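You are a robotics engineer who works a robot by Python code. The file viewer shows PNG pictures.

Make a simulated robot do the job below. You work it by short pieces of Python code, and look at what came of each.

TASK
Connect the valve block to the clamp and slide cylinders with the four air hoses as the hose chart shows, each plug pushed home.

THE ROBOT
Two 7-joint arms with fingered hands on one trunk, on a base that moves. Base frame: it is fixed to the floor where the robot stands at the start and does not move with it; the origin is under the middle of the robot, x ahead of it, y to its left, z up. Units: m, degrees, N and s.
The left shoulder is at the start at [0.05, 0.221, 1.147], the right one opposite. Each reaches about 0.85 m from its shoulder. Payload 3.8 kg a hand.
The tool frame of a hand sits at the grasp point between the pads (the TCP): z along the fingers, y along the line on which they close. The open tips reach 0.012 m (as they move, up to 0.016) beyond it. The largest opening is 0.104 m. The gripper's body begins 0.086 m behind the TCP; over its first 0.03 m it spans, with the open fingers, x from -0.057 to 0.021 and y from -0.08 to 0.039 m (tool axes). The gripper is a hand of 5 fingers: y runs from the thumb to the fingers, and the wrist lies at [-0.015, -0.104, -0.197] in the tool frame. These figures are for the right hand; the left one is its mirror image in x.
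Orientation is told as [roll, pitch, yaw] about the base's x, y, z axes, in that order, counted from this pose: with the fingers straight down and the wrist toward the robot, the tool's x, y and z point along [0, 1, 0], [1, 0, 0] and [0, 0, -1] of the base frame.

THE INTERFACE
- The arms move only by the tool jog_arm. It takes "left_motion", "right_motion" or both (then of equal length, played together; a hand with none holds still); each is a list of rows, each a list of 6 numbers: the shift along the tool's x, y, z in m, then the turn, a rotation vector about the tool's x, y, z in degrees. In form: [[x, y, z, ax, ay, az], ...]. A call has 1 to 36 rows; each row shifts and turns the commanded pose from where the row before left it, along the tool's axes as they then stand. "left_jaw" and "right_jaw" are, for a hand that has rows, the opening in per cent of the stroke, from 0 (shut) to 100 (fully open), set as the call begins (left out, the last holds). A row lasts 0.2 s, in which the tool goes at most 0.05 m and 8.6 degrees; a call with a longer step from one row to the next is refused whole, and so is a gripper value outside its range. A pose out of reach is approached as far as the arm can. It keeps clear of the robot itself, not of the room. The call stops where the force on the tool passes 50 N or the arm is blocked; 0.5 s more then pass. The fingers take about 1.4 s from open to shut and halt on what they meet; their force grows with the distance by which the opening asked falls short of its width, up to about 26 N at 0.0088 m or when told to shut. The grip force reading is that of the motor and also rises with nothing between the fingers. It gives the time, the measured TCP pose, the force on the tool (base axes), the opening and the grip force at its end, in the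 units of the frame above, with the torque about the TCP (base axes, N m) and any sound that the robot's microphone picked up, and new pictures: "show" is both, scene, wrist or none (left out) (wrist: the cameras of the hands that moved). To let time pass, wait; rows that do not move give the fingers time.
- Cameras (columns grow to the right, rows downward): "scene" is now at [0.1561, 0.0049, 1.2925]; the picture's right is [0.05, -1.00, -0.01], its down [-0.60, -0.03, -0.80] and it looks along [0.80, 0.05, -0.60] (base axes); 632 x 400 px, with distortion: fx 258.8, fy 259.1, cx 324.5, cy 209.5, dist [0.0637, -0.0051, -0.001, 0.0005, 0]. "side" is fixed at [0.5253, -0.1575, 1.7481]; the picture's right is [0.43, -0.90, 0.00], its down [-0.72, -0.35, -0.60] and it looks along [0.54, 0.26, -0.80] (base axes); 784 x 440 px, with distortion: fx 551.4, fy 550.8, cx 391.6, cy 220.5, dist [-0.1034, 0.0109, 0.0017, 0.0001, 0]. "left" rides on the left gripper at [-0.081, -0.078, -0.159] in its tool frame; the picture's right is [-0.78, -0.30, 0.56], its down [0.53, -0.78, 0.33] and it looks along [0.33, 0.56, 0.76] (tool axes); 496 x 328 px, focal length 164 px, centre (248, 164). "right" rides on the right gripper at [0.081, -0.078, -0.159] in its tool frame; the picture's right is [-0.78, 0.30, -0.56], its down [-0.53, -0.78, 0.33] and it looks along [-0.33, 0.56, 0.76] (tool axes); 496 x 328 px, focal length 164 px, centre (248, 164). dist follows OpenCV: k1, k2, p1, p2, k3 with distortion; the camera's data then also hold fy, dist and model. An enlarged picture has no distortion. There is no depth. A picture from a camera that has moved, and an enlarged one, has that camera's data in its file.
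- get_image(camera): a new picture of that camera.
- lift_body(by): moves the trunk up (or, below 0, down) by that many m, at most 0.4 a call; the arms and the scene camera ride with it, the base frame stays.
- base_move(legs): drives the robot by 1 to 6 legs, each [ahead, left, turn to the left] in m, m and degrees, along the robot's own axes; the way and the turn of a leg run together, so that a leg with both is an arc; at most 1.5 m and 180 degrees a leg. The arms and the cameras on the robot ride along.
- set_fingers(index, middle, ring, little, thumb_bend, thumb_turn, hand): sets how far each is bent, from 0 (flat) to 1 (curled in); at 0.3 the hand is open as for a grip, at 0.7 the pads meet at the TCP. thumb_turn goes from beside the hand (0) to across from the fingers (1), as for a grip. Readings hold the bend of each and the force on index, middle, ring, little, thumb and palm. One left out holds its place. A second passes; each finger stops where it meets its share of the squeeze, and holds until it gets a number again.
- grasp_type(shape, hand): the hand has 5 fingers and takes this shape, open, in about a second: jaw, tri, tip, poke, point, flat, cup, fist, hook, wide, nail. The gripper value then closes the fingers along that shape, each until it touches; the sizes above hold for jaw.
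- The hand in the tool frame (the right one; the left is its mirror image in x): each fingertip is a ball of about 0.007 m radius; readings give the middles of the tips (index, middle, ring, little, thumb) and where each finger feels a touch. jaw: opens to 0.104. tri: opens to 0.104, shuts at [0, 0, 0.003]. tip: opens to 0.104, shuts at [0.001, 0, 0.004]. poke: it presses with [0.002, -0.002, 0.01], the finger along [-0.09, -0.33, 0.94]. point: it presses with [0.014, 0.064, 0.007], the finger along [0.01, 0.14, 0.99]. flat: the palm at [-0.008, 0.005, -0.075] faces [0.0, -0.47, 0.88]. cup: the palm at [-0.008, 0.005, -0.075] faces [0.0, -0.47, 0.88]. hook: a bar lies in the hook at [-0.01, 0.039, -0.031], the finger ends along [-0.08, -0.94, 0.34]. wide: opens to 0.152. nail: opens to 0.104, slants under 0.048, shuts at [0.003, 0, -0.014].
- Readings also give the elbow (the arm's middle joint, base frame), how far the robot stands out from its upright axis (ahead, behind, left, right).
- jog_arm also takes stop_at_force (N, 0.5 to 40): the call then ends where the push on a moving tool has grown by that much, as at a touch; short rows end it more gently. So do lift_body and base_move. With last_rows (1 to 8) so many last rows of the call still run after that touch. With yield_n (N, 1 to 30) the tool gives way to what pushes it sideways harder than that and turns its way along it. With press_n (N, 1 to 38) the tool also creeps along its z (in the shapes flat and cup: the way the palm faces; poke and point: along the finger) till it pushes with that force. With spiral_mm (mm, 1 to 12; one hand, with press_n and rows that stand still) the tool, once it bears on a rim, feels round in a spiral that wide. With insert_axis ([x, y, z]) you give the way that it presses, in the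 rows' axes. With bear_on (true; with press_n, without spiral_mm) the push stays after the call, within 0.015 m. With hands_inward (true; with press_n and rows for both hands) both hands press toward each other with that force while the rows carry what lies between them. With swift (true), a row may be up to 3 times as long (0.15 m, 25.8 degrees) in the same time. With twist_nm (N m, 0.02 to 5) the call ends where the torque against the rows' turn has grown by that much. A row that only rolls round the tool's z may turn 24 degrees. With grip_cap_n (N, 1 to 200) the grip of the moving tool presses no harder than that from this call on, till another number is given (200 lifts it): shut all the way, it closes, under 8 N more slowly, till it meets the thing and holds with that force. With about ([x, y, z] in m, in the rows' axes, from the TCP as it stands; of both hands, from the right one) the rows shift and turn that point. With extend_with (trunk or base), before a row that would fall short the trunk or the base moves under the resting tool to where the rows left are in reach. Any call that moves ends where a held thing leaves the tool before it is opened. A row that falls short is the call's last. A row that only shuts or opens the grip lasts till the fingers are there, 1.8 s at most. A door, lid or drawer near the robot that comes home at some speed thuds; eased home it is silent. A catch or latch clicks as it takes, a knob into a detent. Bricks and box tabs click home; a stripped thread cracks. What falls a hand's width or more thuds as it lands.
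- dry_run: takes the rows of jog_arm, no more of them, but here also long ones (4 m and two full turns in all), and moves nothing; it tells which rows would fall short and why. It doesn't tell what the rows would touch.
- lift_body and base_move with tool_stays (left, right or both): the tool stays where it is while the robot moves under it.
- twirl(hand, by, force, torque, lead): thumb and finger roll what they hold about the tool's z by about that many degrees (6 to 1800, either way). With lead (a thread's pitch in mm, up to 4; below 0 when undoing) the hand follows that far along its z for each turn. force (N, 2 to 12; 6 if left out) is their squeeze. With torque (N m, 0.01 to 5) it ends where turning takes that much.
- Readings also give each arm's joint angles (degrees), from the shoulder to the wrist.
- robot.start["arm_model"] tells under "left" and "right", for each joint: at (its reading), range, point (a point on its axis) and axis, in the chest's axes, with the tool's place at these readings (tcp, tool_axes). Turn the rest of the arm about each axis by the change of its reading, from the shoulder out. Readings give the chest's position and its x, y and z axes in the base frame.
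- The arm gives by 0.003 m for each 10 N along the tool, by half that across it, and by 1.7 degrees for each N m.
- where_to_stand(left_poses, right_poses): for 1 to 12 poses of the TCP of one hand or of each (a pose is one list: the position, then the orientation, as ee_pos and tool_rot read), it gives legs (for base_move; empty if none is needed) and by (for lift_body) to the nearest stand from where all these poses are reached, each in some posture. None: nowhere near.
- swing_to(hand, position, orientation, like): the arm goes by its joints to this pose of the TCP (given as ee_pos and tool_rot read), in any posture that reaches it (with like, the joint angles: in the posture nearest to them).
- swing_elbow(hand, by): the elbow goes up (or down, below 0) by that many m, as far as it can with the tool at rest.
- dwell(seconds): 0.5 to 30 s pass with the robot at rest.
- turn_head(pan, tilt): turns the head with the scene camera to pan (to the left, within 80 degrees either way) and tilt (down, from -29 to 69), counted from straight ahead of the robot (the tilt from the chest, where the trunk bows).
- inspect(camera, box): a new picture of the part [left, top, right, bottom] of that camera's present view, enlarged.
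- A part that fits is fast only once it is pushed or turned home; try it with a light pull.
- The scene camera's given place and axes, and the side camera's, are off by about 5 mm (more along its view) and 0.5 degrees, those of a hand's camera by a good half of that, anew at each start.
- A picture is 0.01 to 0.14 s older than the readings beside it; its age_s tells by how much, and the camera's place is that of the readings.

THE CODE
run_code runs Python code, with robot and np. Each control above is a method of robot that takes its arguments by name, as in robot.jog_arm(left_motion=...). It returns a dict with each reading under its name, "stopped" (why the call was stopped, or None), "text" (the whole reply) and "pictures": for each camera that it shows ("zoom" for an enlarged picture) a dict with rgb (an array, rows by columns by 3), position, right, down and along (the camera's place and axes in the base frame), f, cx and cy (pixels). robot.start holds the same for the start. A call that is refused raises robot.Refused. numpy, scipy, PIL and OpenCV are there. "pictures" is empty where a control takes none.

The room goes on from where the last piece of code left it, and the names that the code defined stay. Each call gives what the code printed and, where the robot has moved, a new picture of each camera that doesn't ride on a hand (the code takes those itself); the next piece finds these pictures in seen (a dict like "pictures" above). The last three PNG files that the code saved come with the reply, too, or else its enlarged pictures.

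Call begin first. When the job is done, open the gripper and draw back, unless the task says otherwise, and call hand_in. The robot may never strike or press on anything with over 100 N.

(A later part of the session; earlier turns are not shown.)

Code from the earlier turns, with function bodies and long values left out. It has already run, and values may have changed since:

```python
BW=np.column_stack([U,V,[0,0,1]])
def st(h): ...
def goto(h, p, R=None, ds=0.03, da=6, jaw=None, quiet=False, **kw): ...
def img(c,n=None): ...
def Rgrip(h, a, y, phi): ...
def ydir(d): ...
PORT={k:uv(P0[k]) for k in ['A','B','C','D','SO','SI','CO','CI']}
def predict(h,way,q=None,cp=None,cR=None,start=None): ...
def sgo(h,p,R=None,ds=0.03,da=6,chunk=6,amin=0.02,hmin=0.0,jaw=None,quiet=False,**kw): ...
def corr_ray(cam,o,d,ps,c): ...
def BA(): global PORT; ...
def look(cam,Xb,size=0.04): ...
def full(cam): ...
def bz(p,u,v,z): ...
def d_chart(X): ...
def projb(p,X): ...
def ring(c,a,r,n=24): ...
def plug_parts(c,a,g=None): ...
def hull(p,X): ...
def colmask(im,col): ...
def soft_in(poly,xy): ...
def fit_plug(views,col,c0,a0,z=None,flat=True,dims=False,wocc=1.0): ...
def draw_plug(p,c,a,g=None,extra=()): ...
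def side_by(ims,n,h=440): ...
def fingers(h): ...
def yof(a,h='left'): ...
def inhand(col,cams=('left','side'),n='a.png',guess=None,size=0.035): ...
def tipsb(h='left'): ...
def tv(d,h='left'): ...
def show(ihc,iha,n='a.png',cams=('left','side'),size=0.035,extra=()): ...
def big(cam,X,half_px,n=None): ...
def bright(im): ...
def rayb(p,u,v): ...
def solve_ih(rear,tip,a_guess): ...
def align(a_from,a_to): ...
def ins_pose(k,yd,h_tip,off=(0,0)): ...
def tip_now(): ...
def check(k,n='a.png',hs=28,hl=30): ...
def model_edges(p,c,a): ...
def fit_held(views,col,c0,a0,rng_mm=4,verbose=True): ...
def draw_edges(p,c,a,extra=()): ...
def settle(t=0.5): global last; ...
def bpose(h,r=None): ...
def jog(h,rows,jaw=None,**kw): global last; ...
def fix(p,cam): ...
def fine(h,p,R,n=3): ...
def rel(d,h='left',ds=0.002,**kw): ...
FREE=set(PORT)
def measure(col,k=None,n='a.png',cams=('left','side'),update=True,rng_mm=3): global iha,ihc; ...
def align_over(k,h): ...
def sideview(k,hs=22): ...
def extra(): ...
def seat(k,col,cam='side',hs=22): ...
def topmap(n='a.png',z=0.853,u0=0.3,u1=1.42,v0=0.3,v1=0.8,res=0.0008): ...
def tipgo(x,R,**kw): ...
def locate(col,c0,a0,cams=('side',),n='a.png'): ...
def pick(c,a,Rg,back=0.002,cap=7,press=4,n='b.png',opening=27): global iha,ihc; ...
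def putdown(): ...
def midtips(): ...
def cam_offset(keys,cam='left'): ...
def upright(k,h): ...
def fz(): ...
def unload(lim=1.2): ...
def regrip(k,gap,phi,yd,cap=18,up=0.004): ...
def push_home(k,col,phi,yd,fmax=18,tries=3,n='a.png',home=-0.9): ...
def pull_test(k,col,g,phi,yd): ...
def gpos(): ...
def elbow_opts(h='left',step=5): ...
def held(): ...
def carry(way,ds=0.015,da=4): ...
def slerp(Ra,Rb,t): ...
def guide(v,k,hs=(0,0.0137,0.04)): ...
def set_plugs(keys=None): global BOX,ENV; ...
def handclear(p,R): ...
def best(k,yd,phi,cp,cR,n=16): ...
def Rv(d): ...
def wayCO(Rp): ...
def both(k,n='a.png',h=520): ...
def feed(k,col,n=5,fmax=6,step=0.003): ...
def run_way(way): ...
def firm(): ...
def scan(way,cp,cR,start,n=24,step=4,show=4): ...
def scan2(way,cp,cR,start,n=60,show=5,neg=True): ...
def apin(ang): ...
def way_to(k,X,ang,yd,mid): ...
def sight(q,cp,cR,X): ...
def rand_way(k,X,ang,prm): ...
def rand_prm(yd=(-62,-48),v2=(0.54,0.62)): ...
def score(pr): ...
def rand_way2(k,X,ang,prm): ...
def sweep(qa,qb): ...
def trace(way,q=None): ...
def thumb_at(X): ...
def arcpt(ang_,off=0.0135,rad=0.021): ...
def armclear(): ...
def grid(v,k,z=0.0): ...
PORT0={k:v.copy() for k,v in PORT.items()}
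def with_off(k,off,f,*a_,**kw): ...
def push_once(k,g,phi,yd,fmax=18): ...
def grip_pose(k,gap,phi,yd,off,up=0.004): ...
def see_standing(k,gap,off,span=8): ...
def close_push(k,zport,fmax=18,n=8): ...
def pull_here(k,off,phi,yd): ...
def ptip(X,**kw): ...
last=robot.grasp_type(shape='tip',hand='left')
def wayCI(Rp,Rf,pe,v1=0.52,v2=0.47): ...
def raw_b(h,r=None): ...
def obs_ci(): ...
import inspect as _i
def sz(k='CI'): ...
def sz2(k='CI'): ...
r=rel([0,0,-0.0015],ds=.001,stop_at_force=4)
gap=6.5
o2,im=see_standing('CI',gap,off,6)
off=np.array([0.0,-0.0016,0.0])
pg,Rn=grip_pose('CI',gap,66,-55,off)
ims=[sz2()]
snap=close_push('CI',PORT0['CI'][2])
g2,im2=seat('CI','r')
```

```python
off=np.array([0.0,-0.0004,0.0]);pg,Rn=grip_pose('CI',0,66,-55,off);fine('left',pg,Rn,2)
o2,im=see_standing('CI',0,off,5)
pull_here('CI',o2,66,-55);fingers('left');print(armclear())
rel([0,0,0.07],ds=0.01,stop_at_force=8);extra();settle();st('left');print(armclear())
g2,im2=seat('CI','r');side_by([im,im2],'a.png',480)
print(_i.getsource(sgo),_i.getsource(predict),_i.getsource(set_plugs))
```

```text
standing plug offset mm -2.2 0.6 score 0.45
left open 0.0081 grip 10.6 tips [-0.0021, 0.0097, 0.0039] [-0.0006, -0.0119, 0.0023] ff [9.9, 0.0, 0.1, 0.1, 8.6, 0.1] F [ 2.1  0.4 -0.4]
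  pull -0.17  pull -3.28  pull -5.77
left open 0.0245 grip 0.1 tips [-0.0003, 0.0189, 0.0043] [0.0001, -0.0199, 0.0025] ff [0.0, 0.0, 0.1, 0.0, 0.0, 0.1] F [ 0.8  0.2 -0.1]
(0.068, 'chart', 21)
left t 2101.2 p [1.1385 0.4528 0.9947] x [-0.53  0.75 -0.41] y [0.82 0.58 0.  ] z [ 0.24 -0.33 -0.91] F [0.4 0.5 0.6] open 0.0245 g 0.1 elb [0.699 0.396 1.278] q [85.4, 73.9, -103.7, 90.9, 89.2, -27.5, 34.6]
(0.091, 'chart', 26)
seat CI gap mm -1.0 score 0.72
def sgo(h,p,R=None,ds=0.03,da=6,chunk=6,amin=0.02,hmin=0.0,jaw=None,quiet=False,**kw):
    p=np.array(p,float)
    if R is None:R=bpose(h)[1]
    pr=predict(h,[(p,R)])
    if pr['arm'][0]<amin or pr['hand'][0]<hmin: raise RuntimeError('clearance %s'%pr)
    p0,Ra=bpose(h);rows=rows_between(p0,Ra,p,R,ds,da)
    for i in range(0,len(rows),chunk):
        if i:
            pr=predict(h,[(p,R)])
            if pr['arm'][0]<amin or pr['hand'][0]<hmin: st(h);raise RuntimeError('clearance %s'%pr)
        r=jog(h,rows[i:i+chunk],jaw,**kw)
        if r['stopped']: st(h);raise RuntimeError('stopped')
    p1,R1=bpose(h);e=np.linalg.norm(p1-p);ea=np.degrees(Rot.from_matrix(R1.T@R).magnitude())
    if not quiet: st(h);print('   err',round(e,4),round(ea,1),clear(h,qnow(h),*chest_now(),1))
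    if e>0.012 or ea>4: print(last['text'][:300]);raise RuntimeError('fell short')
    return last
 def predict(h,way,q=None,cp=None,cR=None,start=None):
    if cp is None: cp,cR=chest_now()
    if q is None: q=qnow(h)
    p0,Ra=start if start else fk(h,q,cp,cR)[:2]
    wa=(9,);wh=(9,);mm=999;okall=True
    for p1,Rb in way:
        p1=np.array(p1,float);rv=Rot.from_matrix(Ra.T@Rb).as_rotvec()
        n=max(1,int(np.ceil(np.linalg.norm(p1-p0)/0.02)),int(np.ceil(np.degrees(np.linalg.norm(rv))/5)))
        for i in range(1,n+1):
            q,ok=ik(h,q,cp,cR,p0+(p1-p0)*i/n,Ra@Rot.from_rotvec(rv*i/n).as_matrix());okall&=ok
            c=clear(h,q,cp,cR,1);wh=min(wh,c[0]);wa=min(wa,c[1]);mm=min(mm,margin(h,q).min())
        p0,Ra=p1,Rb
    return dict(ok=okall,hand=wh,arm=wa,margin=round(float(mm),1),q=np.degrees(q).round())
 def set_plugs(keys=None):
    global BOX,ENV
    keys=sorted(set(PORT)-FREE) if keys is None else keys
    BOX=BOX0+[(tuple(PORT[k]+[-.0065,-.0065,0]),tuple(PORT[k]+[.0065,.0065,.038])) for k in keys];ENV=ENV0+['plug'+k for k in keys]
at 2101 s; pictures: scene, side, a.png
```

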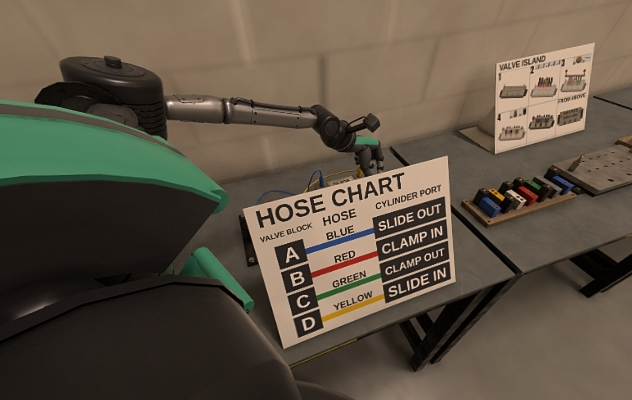

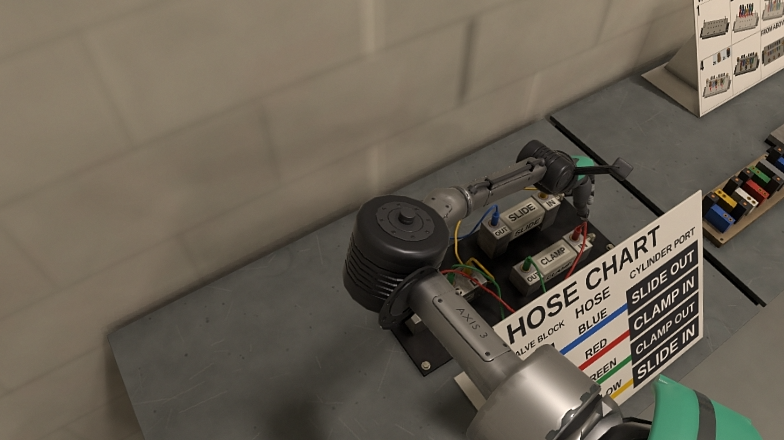

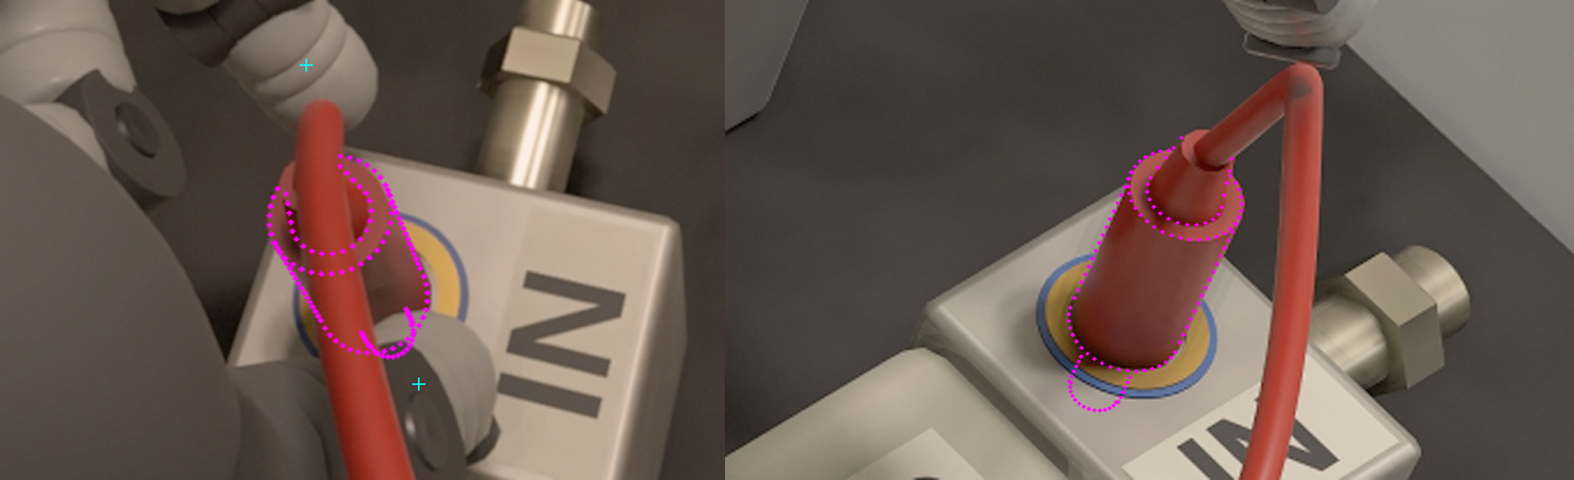

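```python
FREE.discard('CI');set_plugs()
p,R=bpose('left')
Rm=Rgrip('left',[0,0,-1],ydir(-40),70)
for way in ([((1.12,0.47,1.08),R),((0.98,0.50,1.10),R),((0.75,0.58,1.10),R)],
            [((1.12,0.47,1.08),R),((0.98,0.50,1.12),Rm),((0.75,0.58,1.12),Rm)],
            [((1.12,0.47,1.08),R),((0.98,0.50,1.12),Rm),((0.75,0.55,1.14),Rgrip('left',[0,0,-1],ydir(-15),70)),((0.58,0.50,1.14),Rgrip('left',[0,0,-1],ydir(0),70))]):
    for i in range(1,len(way)+1): print(i,predict('left',way[:i]))
    print()
```

```text
1 {'ok': True, 'hand': (0.068, 'plugSI', 7), 'arm': (0.097, 'chart', 26), 'margin': 44.2, 'q': array([ 93.,  80., -99.,  94.,  94., -40.,  29.])}
2 {'ok': True, 'hand': (0.068, 'plugSI', 7), 'arm': (0.097, 'chart', 26), 'margin': 40.6, 'q': array([ 95., 103., -97., 103., 106., -47.,  11.])}
3 {'ok': True, 'hand': (0.068, 'plugSI', 7), 'arm': (0.097, 'chart', 26), 'margin': 25.5, 'q': array([101., 121., -97.,  83., 123., -68., -28.])}

1 {'ok': True, 'hand': (0.068, 'plugSI', 7), 'arm': (0.097, 'chart', 26), 'margin': 44.2, 'q': array([ 93.,  80., -99.,  94.,  94., -40.,  29.])}
2 {'ok': True, 'hand': (0.068, 'plugSI', 7), 'arm': (0.097, 'chart', 26), 'margin': 31.0, 'q': array([ 97., 106., -94., 113.,  82., -51.,  41.])}
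3 {'ok': True, 'hand': (0.068, 'plugSI', 7), 'arm': (0.097, 'chart', 26), 'margin': 18.7, 'q': array([103., 128., -93.,  96., 107., -62.,  -5.])}

1 {'ok': True, 'hand': (0.068, 'plugSI', 7), 'arm': (0.097, 'chart', 26), 'margin': 44.2, 'q': array([ 93.,  80., -99.,  94.,  94., -40.,  29.])}
2 {'ok': True, 'hand': (0.068, 'plugSI', 7), 'arm': (0.097, 'chart', 26), 'margin': 31.0, 'q': array([ 97., 106., -94., 113.,  82., -51.,  41.])}
3 {'ok': True, 'hand': (0.068, 'plugSI', 7), 'arm': (0.097, 'chart', 26), 'margin': 8.2, 'q': array([ 98., 139., -88., 117.,  86., -57.,  35.])}
4 {'ok': False, 'hand': (0.068, 'plugSI', 7), 'arm': (0.097, 'chart', 26), 'margin': 1.1, 'q': array([ 169.,  146.,  -78.,  111.,   45., -114.,    3.])}
at 2101 s; pictures: none, as the robot has not moved
```

```python
p,R=bpose('left')
sgo('left',(1.12,0.47,1.08),R,ds=0.015);extra()
sgo('left',(0.98,0.50,1.10),R);extra()
sgo('left',(0.75,0.58,1.10),R);extra();settle()
ims=[]
for k,c in [('A','b'),('B','r'),('C','g'),('D','y'),('SO','b'),('CI','r'),('CO','g'),('SI','y')]:
    g,im=seat(k,c);w=im.shape[1];ims.append(im[:,w//2-190:w//2+190])
side_by(ims[:4],'a.png',440);side_by(ims[4:],'b.png',440)
v=big('side',np.array([0.97,0.48,0.9]),150);side_by([bright(v['rgb'])],'c.png',700)
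```

```text
left t 2104.9 p [1.1202 0.4702 1.0805] x [-0.52  0.75 -0.41] y [ 0.82  0.57 -0.  ] z [ 0.23 -0.34 -0.91] F [0.4 0.3 0.7] open 0.0245 g 0.1 elb [0.669 0.395 1.293] q [91.2, 79.8, -96.4, 93.6, 95.1, -40.8, 28.8]
   err 0.0006 0.5 [(0.116, 'chart', 11), (0.136, 'chart', 19)]
left t 2106.6 p [0.9806 0.4994 1.101 ] x [-0.53  0.75 -0.41] y [0.82 0.58 0.  ] z [ 0.24 -0.33 -0.91] F [-0.5 -0.1  0.2] open 0.0245 g 0.1 elb [0.56  0.348 1.288] q [91.4, 103.7, -92.6, 104.0, 106.1, -46.9, 11.5]
   err 0.0014 0.2 [(0.147, 'chart', 11), (0.163, 'chart', 21)]
left t 2109.5 p [0.7487 0.5822 1.0998] x [-0.53  0.75 -0.41] y [0.82 0.58 0.01] z [ 0.24 -0.33 -0.91] F [-0.2 -0.  -0.9] open 0.0245 g 0.0 elb [0.489 0.289 1.276] q [96.8, 121.6, -94.2, 83.5, 125.4, -67.4, -28.0]
   err 0.0026 0.3 [(0.116, 'wall', 2), (0.133, 'wall', 26)]
seat A gap mm -2.2 score 0.68
seat B gap mm -0.4 score 0.69
seat C gap mm -0.4 score 0.61
seat D gap mm 0.2 score 0.4
seat SO gap mm 0.0 score 0.72
seat CI gap mm -1.0 score 0.73
seat CO gap mm -0.8 score 0.57
seat SI gap mm 0.2 score 0.59
at 2116 s; pictures: scene, side, a.png, b.png, c.png
```

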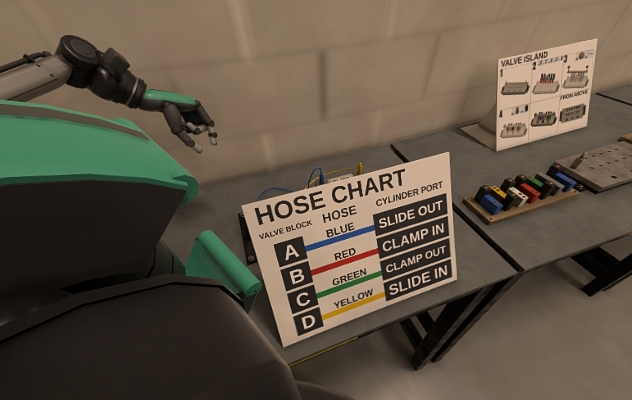

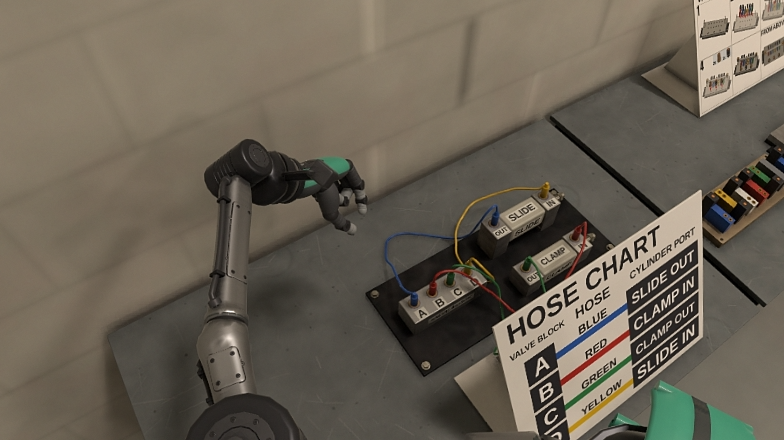

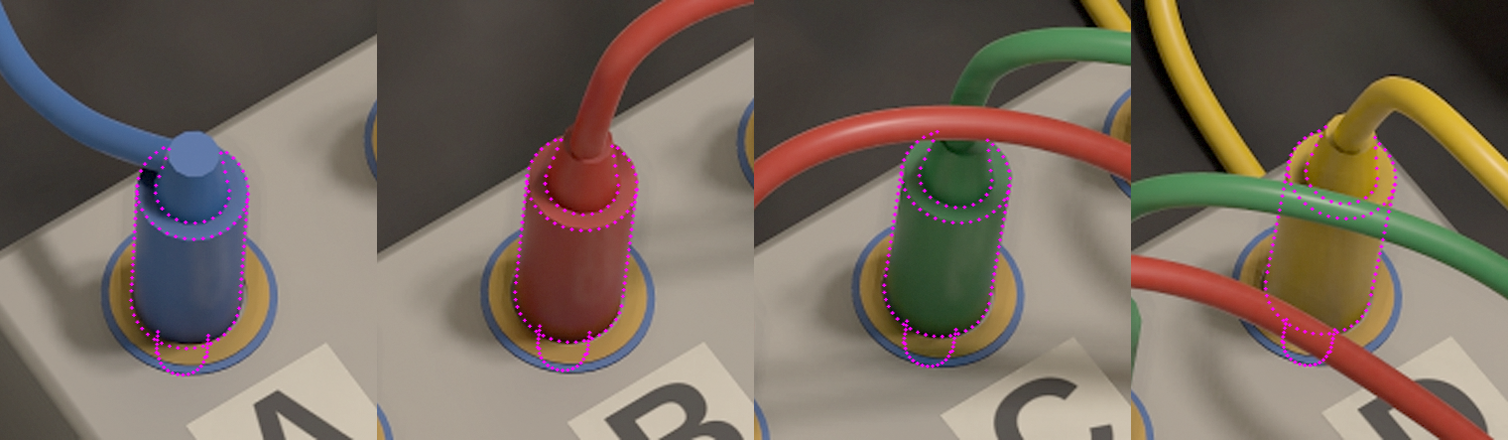

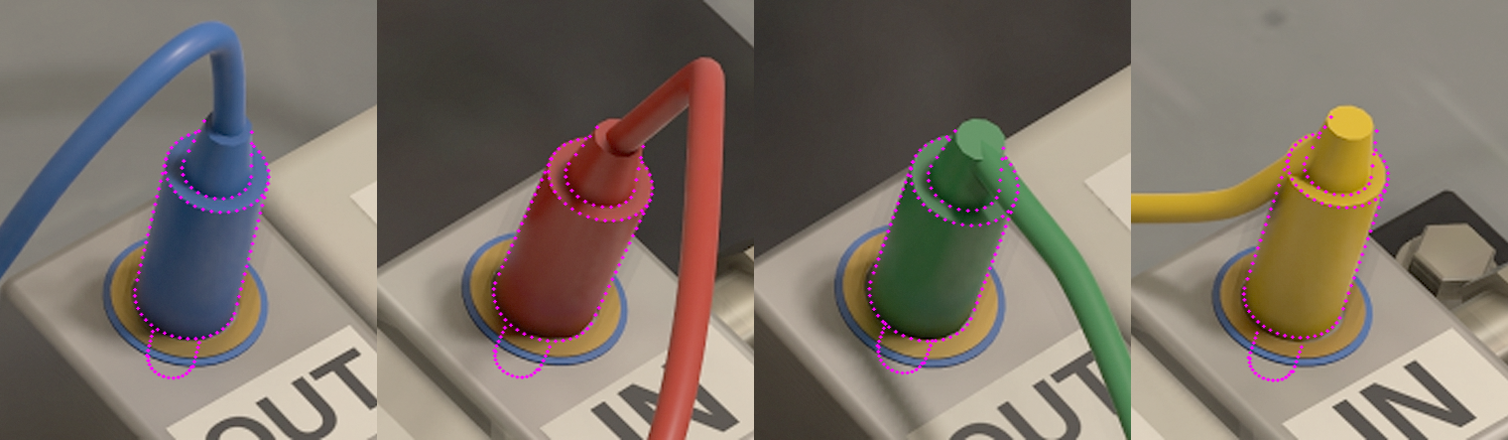

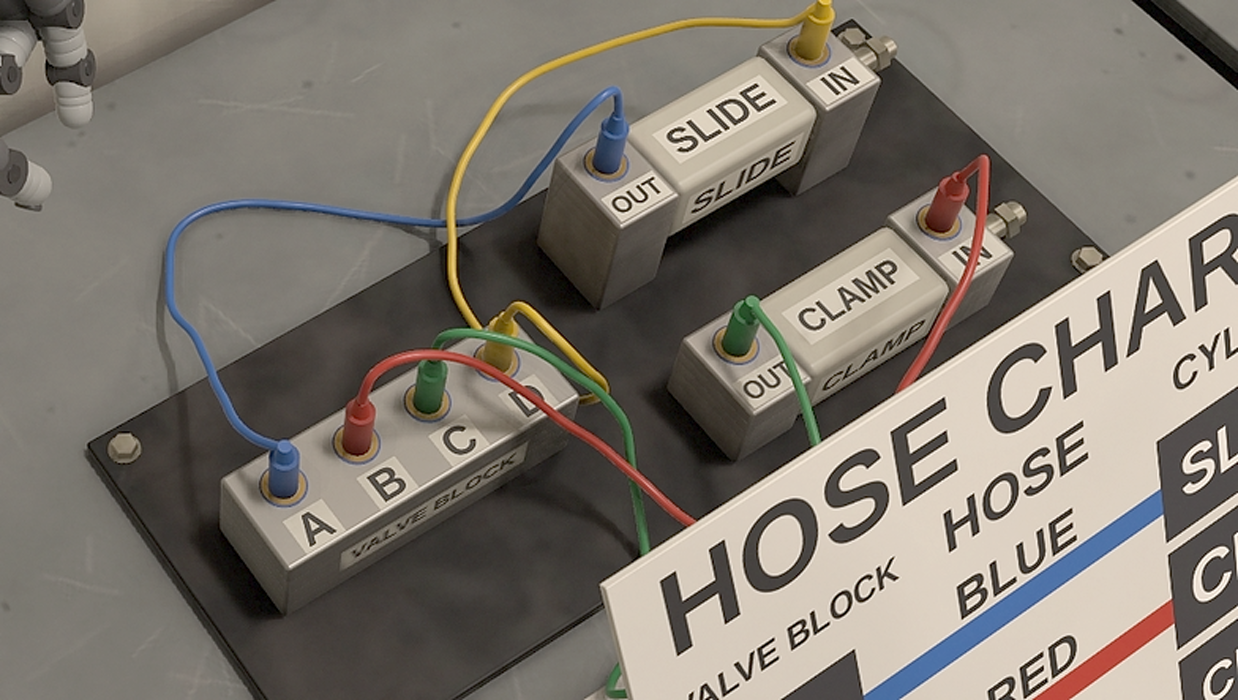

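```python
p,R=bpose('left')
tgt=(0.66,0.54,1.15);pr=predict('left',[(tgt,R)]);print(pr)
if pr['ok'] and pr['margin']>5 and pr['arm'][0]>0.05 and pr['hand'][0]>0.05: sgo('left',tgt,R);extra()
jog('left',[[0]*6]*8,100,grip_cap_n=200);extra();settle();st('left');st('right')
r=robot.dwell(seconds=5);print(r.get('heard'),r['stopped'])
for k,c in [('A','b'),('B','r'),('C','g'),('D','y'),('SO','b'),('CI','r'),('CO','g'),('SI','y')]: seat(k,c)
v=big('side',np.array([0.97,0.44,0.92]),200);side_by([bright(v['rgb'])],'a.png',640)
s0=robot.start['pictures']['side']['rgb'];s1=img('side')['rgb'];side_by([s0,s1],'b.png',440)
```

```text
{'ok': True, 'hand': (0.122, 'wall', 2), 'arm': (0.14, 'wall', 26), 'margin': 13.0, 'q': array([ 95., 134., -85.,  86., 127., -80., -31.])}
left t 2119.5 p [0.6613 0.5397 1.1504] x [-0.53  0.75 -0.4 ] y [0.82 0.58 0.01] z [ 0.24 -0.32 -0.92] F [-0.6  0.4 -0.4] open 0.0245 g 0.2 elb [0.455 0.233 1.282] q [94.8, 134.4, -84.3, 87.2, 126.7, -79.4, -30.5]
   err 0.0014 0.0 [(0.157, 'wall', 2), (0.175, 'wall', 26)]
left t 2126.6 p [0.6613 0.5397 1.1504] x [-0.53  0.75 -0.4 ] y [0.82 0.58 0.01] z [ 0.24 -0.32 -0.92] F [ 0.6  0.6 -0.3] open 0.0989 g 0.0 elb [0.455 0.233 1.282] q [94.8, 134.4, -84.4, 87.2, 126.7, -79.4, -30.5]
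right t 2126.6 p [ 1.2975 -0.2159  1.119 ] x [-0.86 -0.5   0.  ] y [-0.49  0.83  0.26] z [-0.13  0.22 -0.97] F [-0.6  0.4  0.4] open 0.0977 g 0.1 elb [ 1.11  -0.486  1.193] q [35.6, 63.5, -16.9, 89.5, 119.8, -99.5, -73.8]
None None
seat A gap mm -2.2 score 0.68
seat B gap mm -0.4 score 0.7
seat C gap mm -0.4 score 0.61
seat D gap mm 0.2 score 0.4
seat SO gap mm 0.0 score 0.72
seat CI gap mm -1.0 score 0.72
seat CO gap mm -0.6 score 0.56
seat SI gap mm 0.2 score 0.58
at 2138 s; pictures: scene, side, a.png, b.png
```

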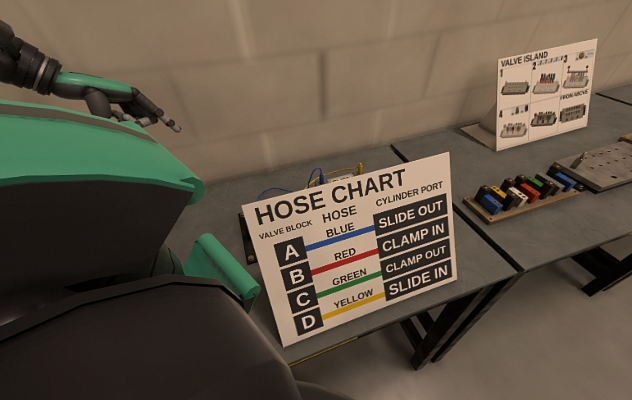

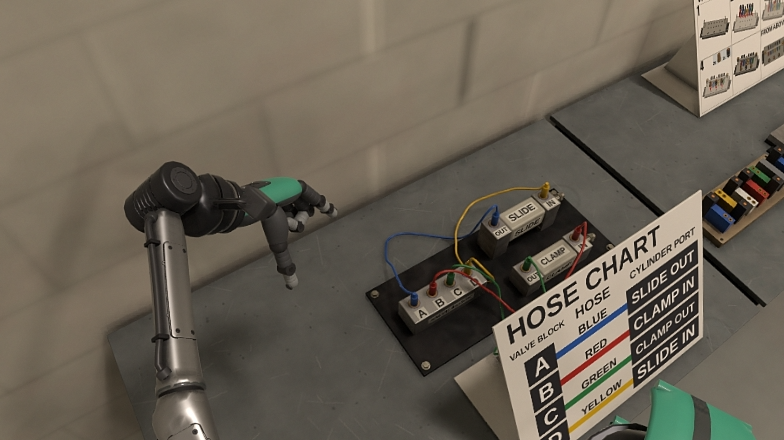

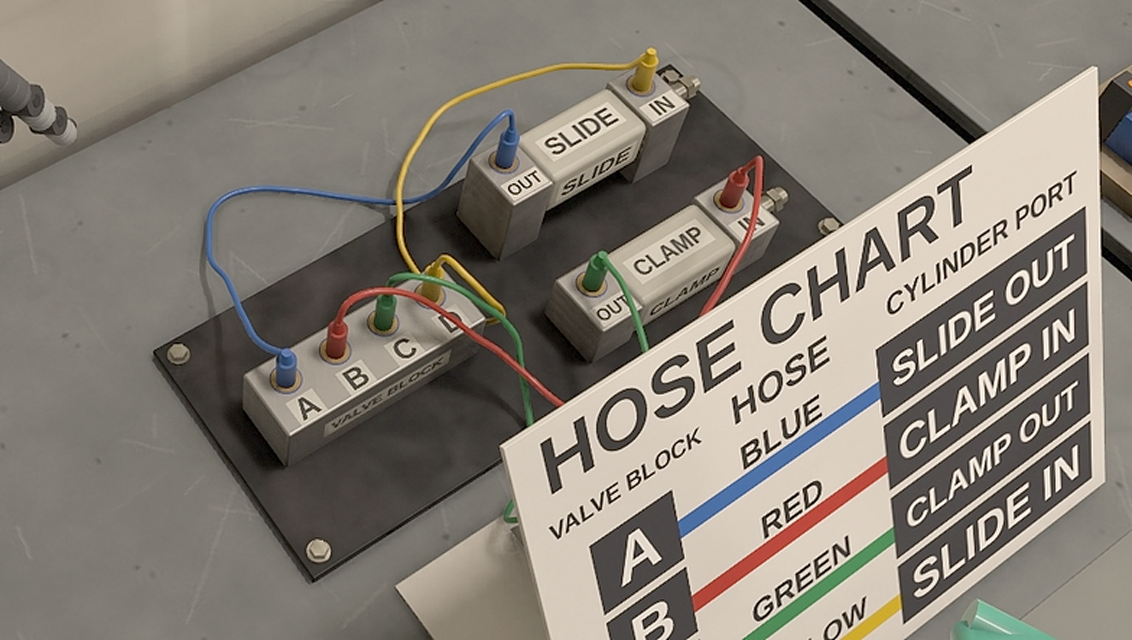

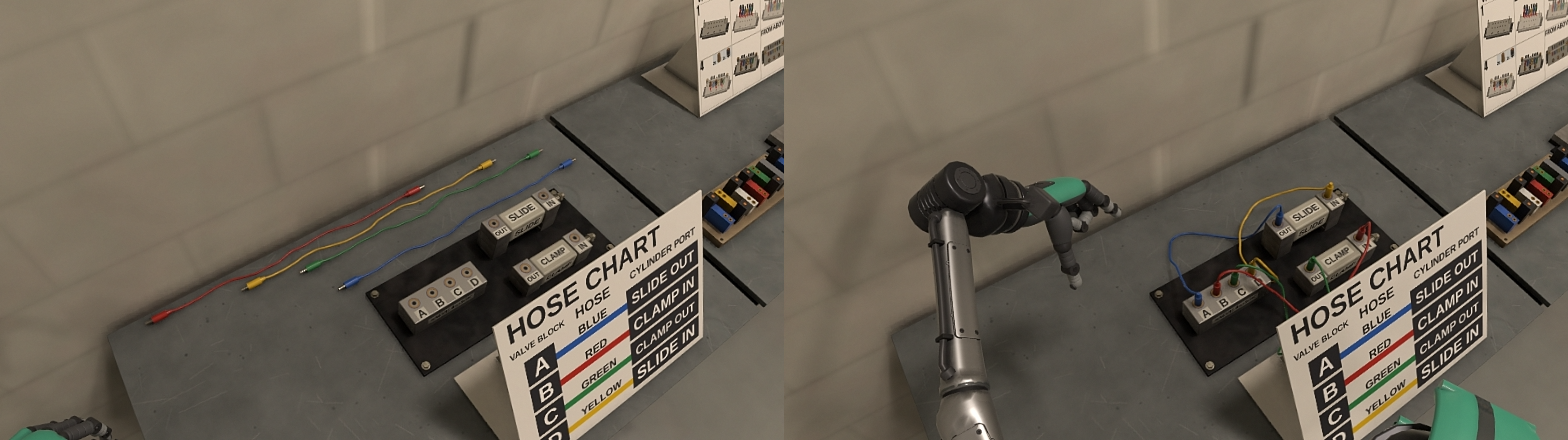

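Request:
hand_in()

```text
Handed in.
```

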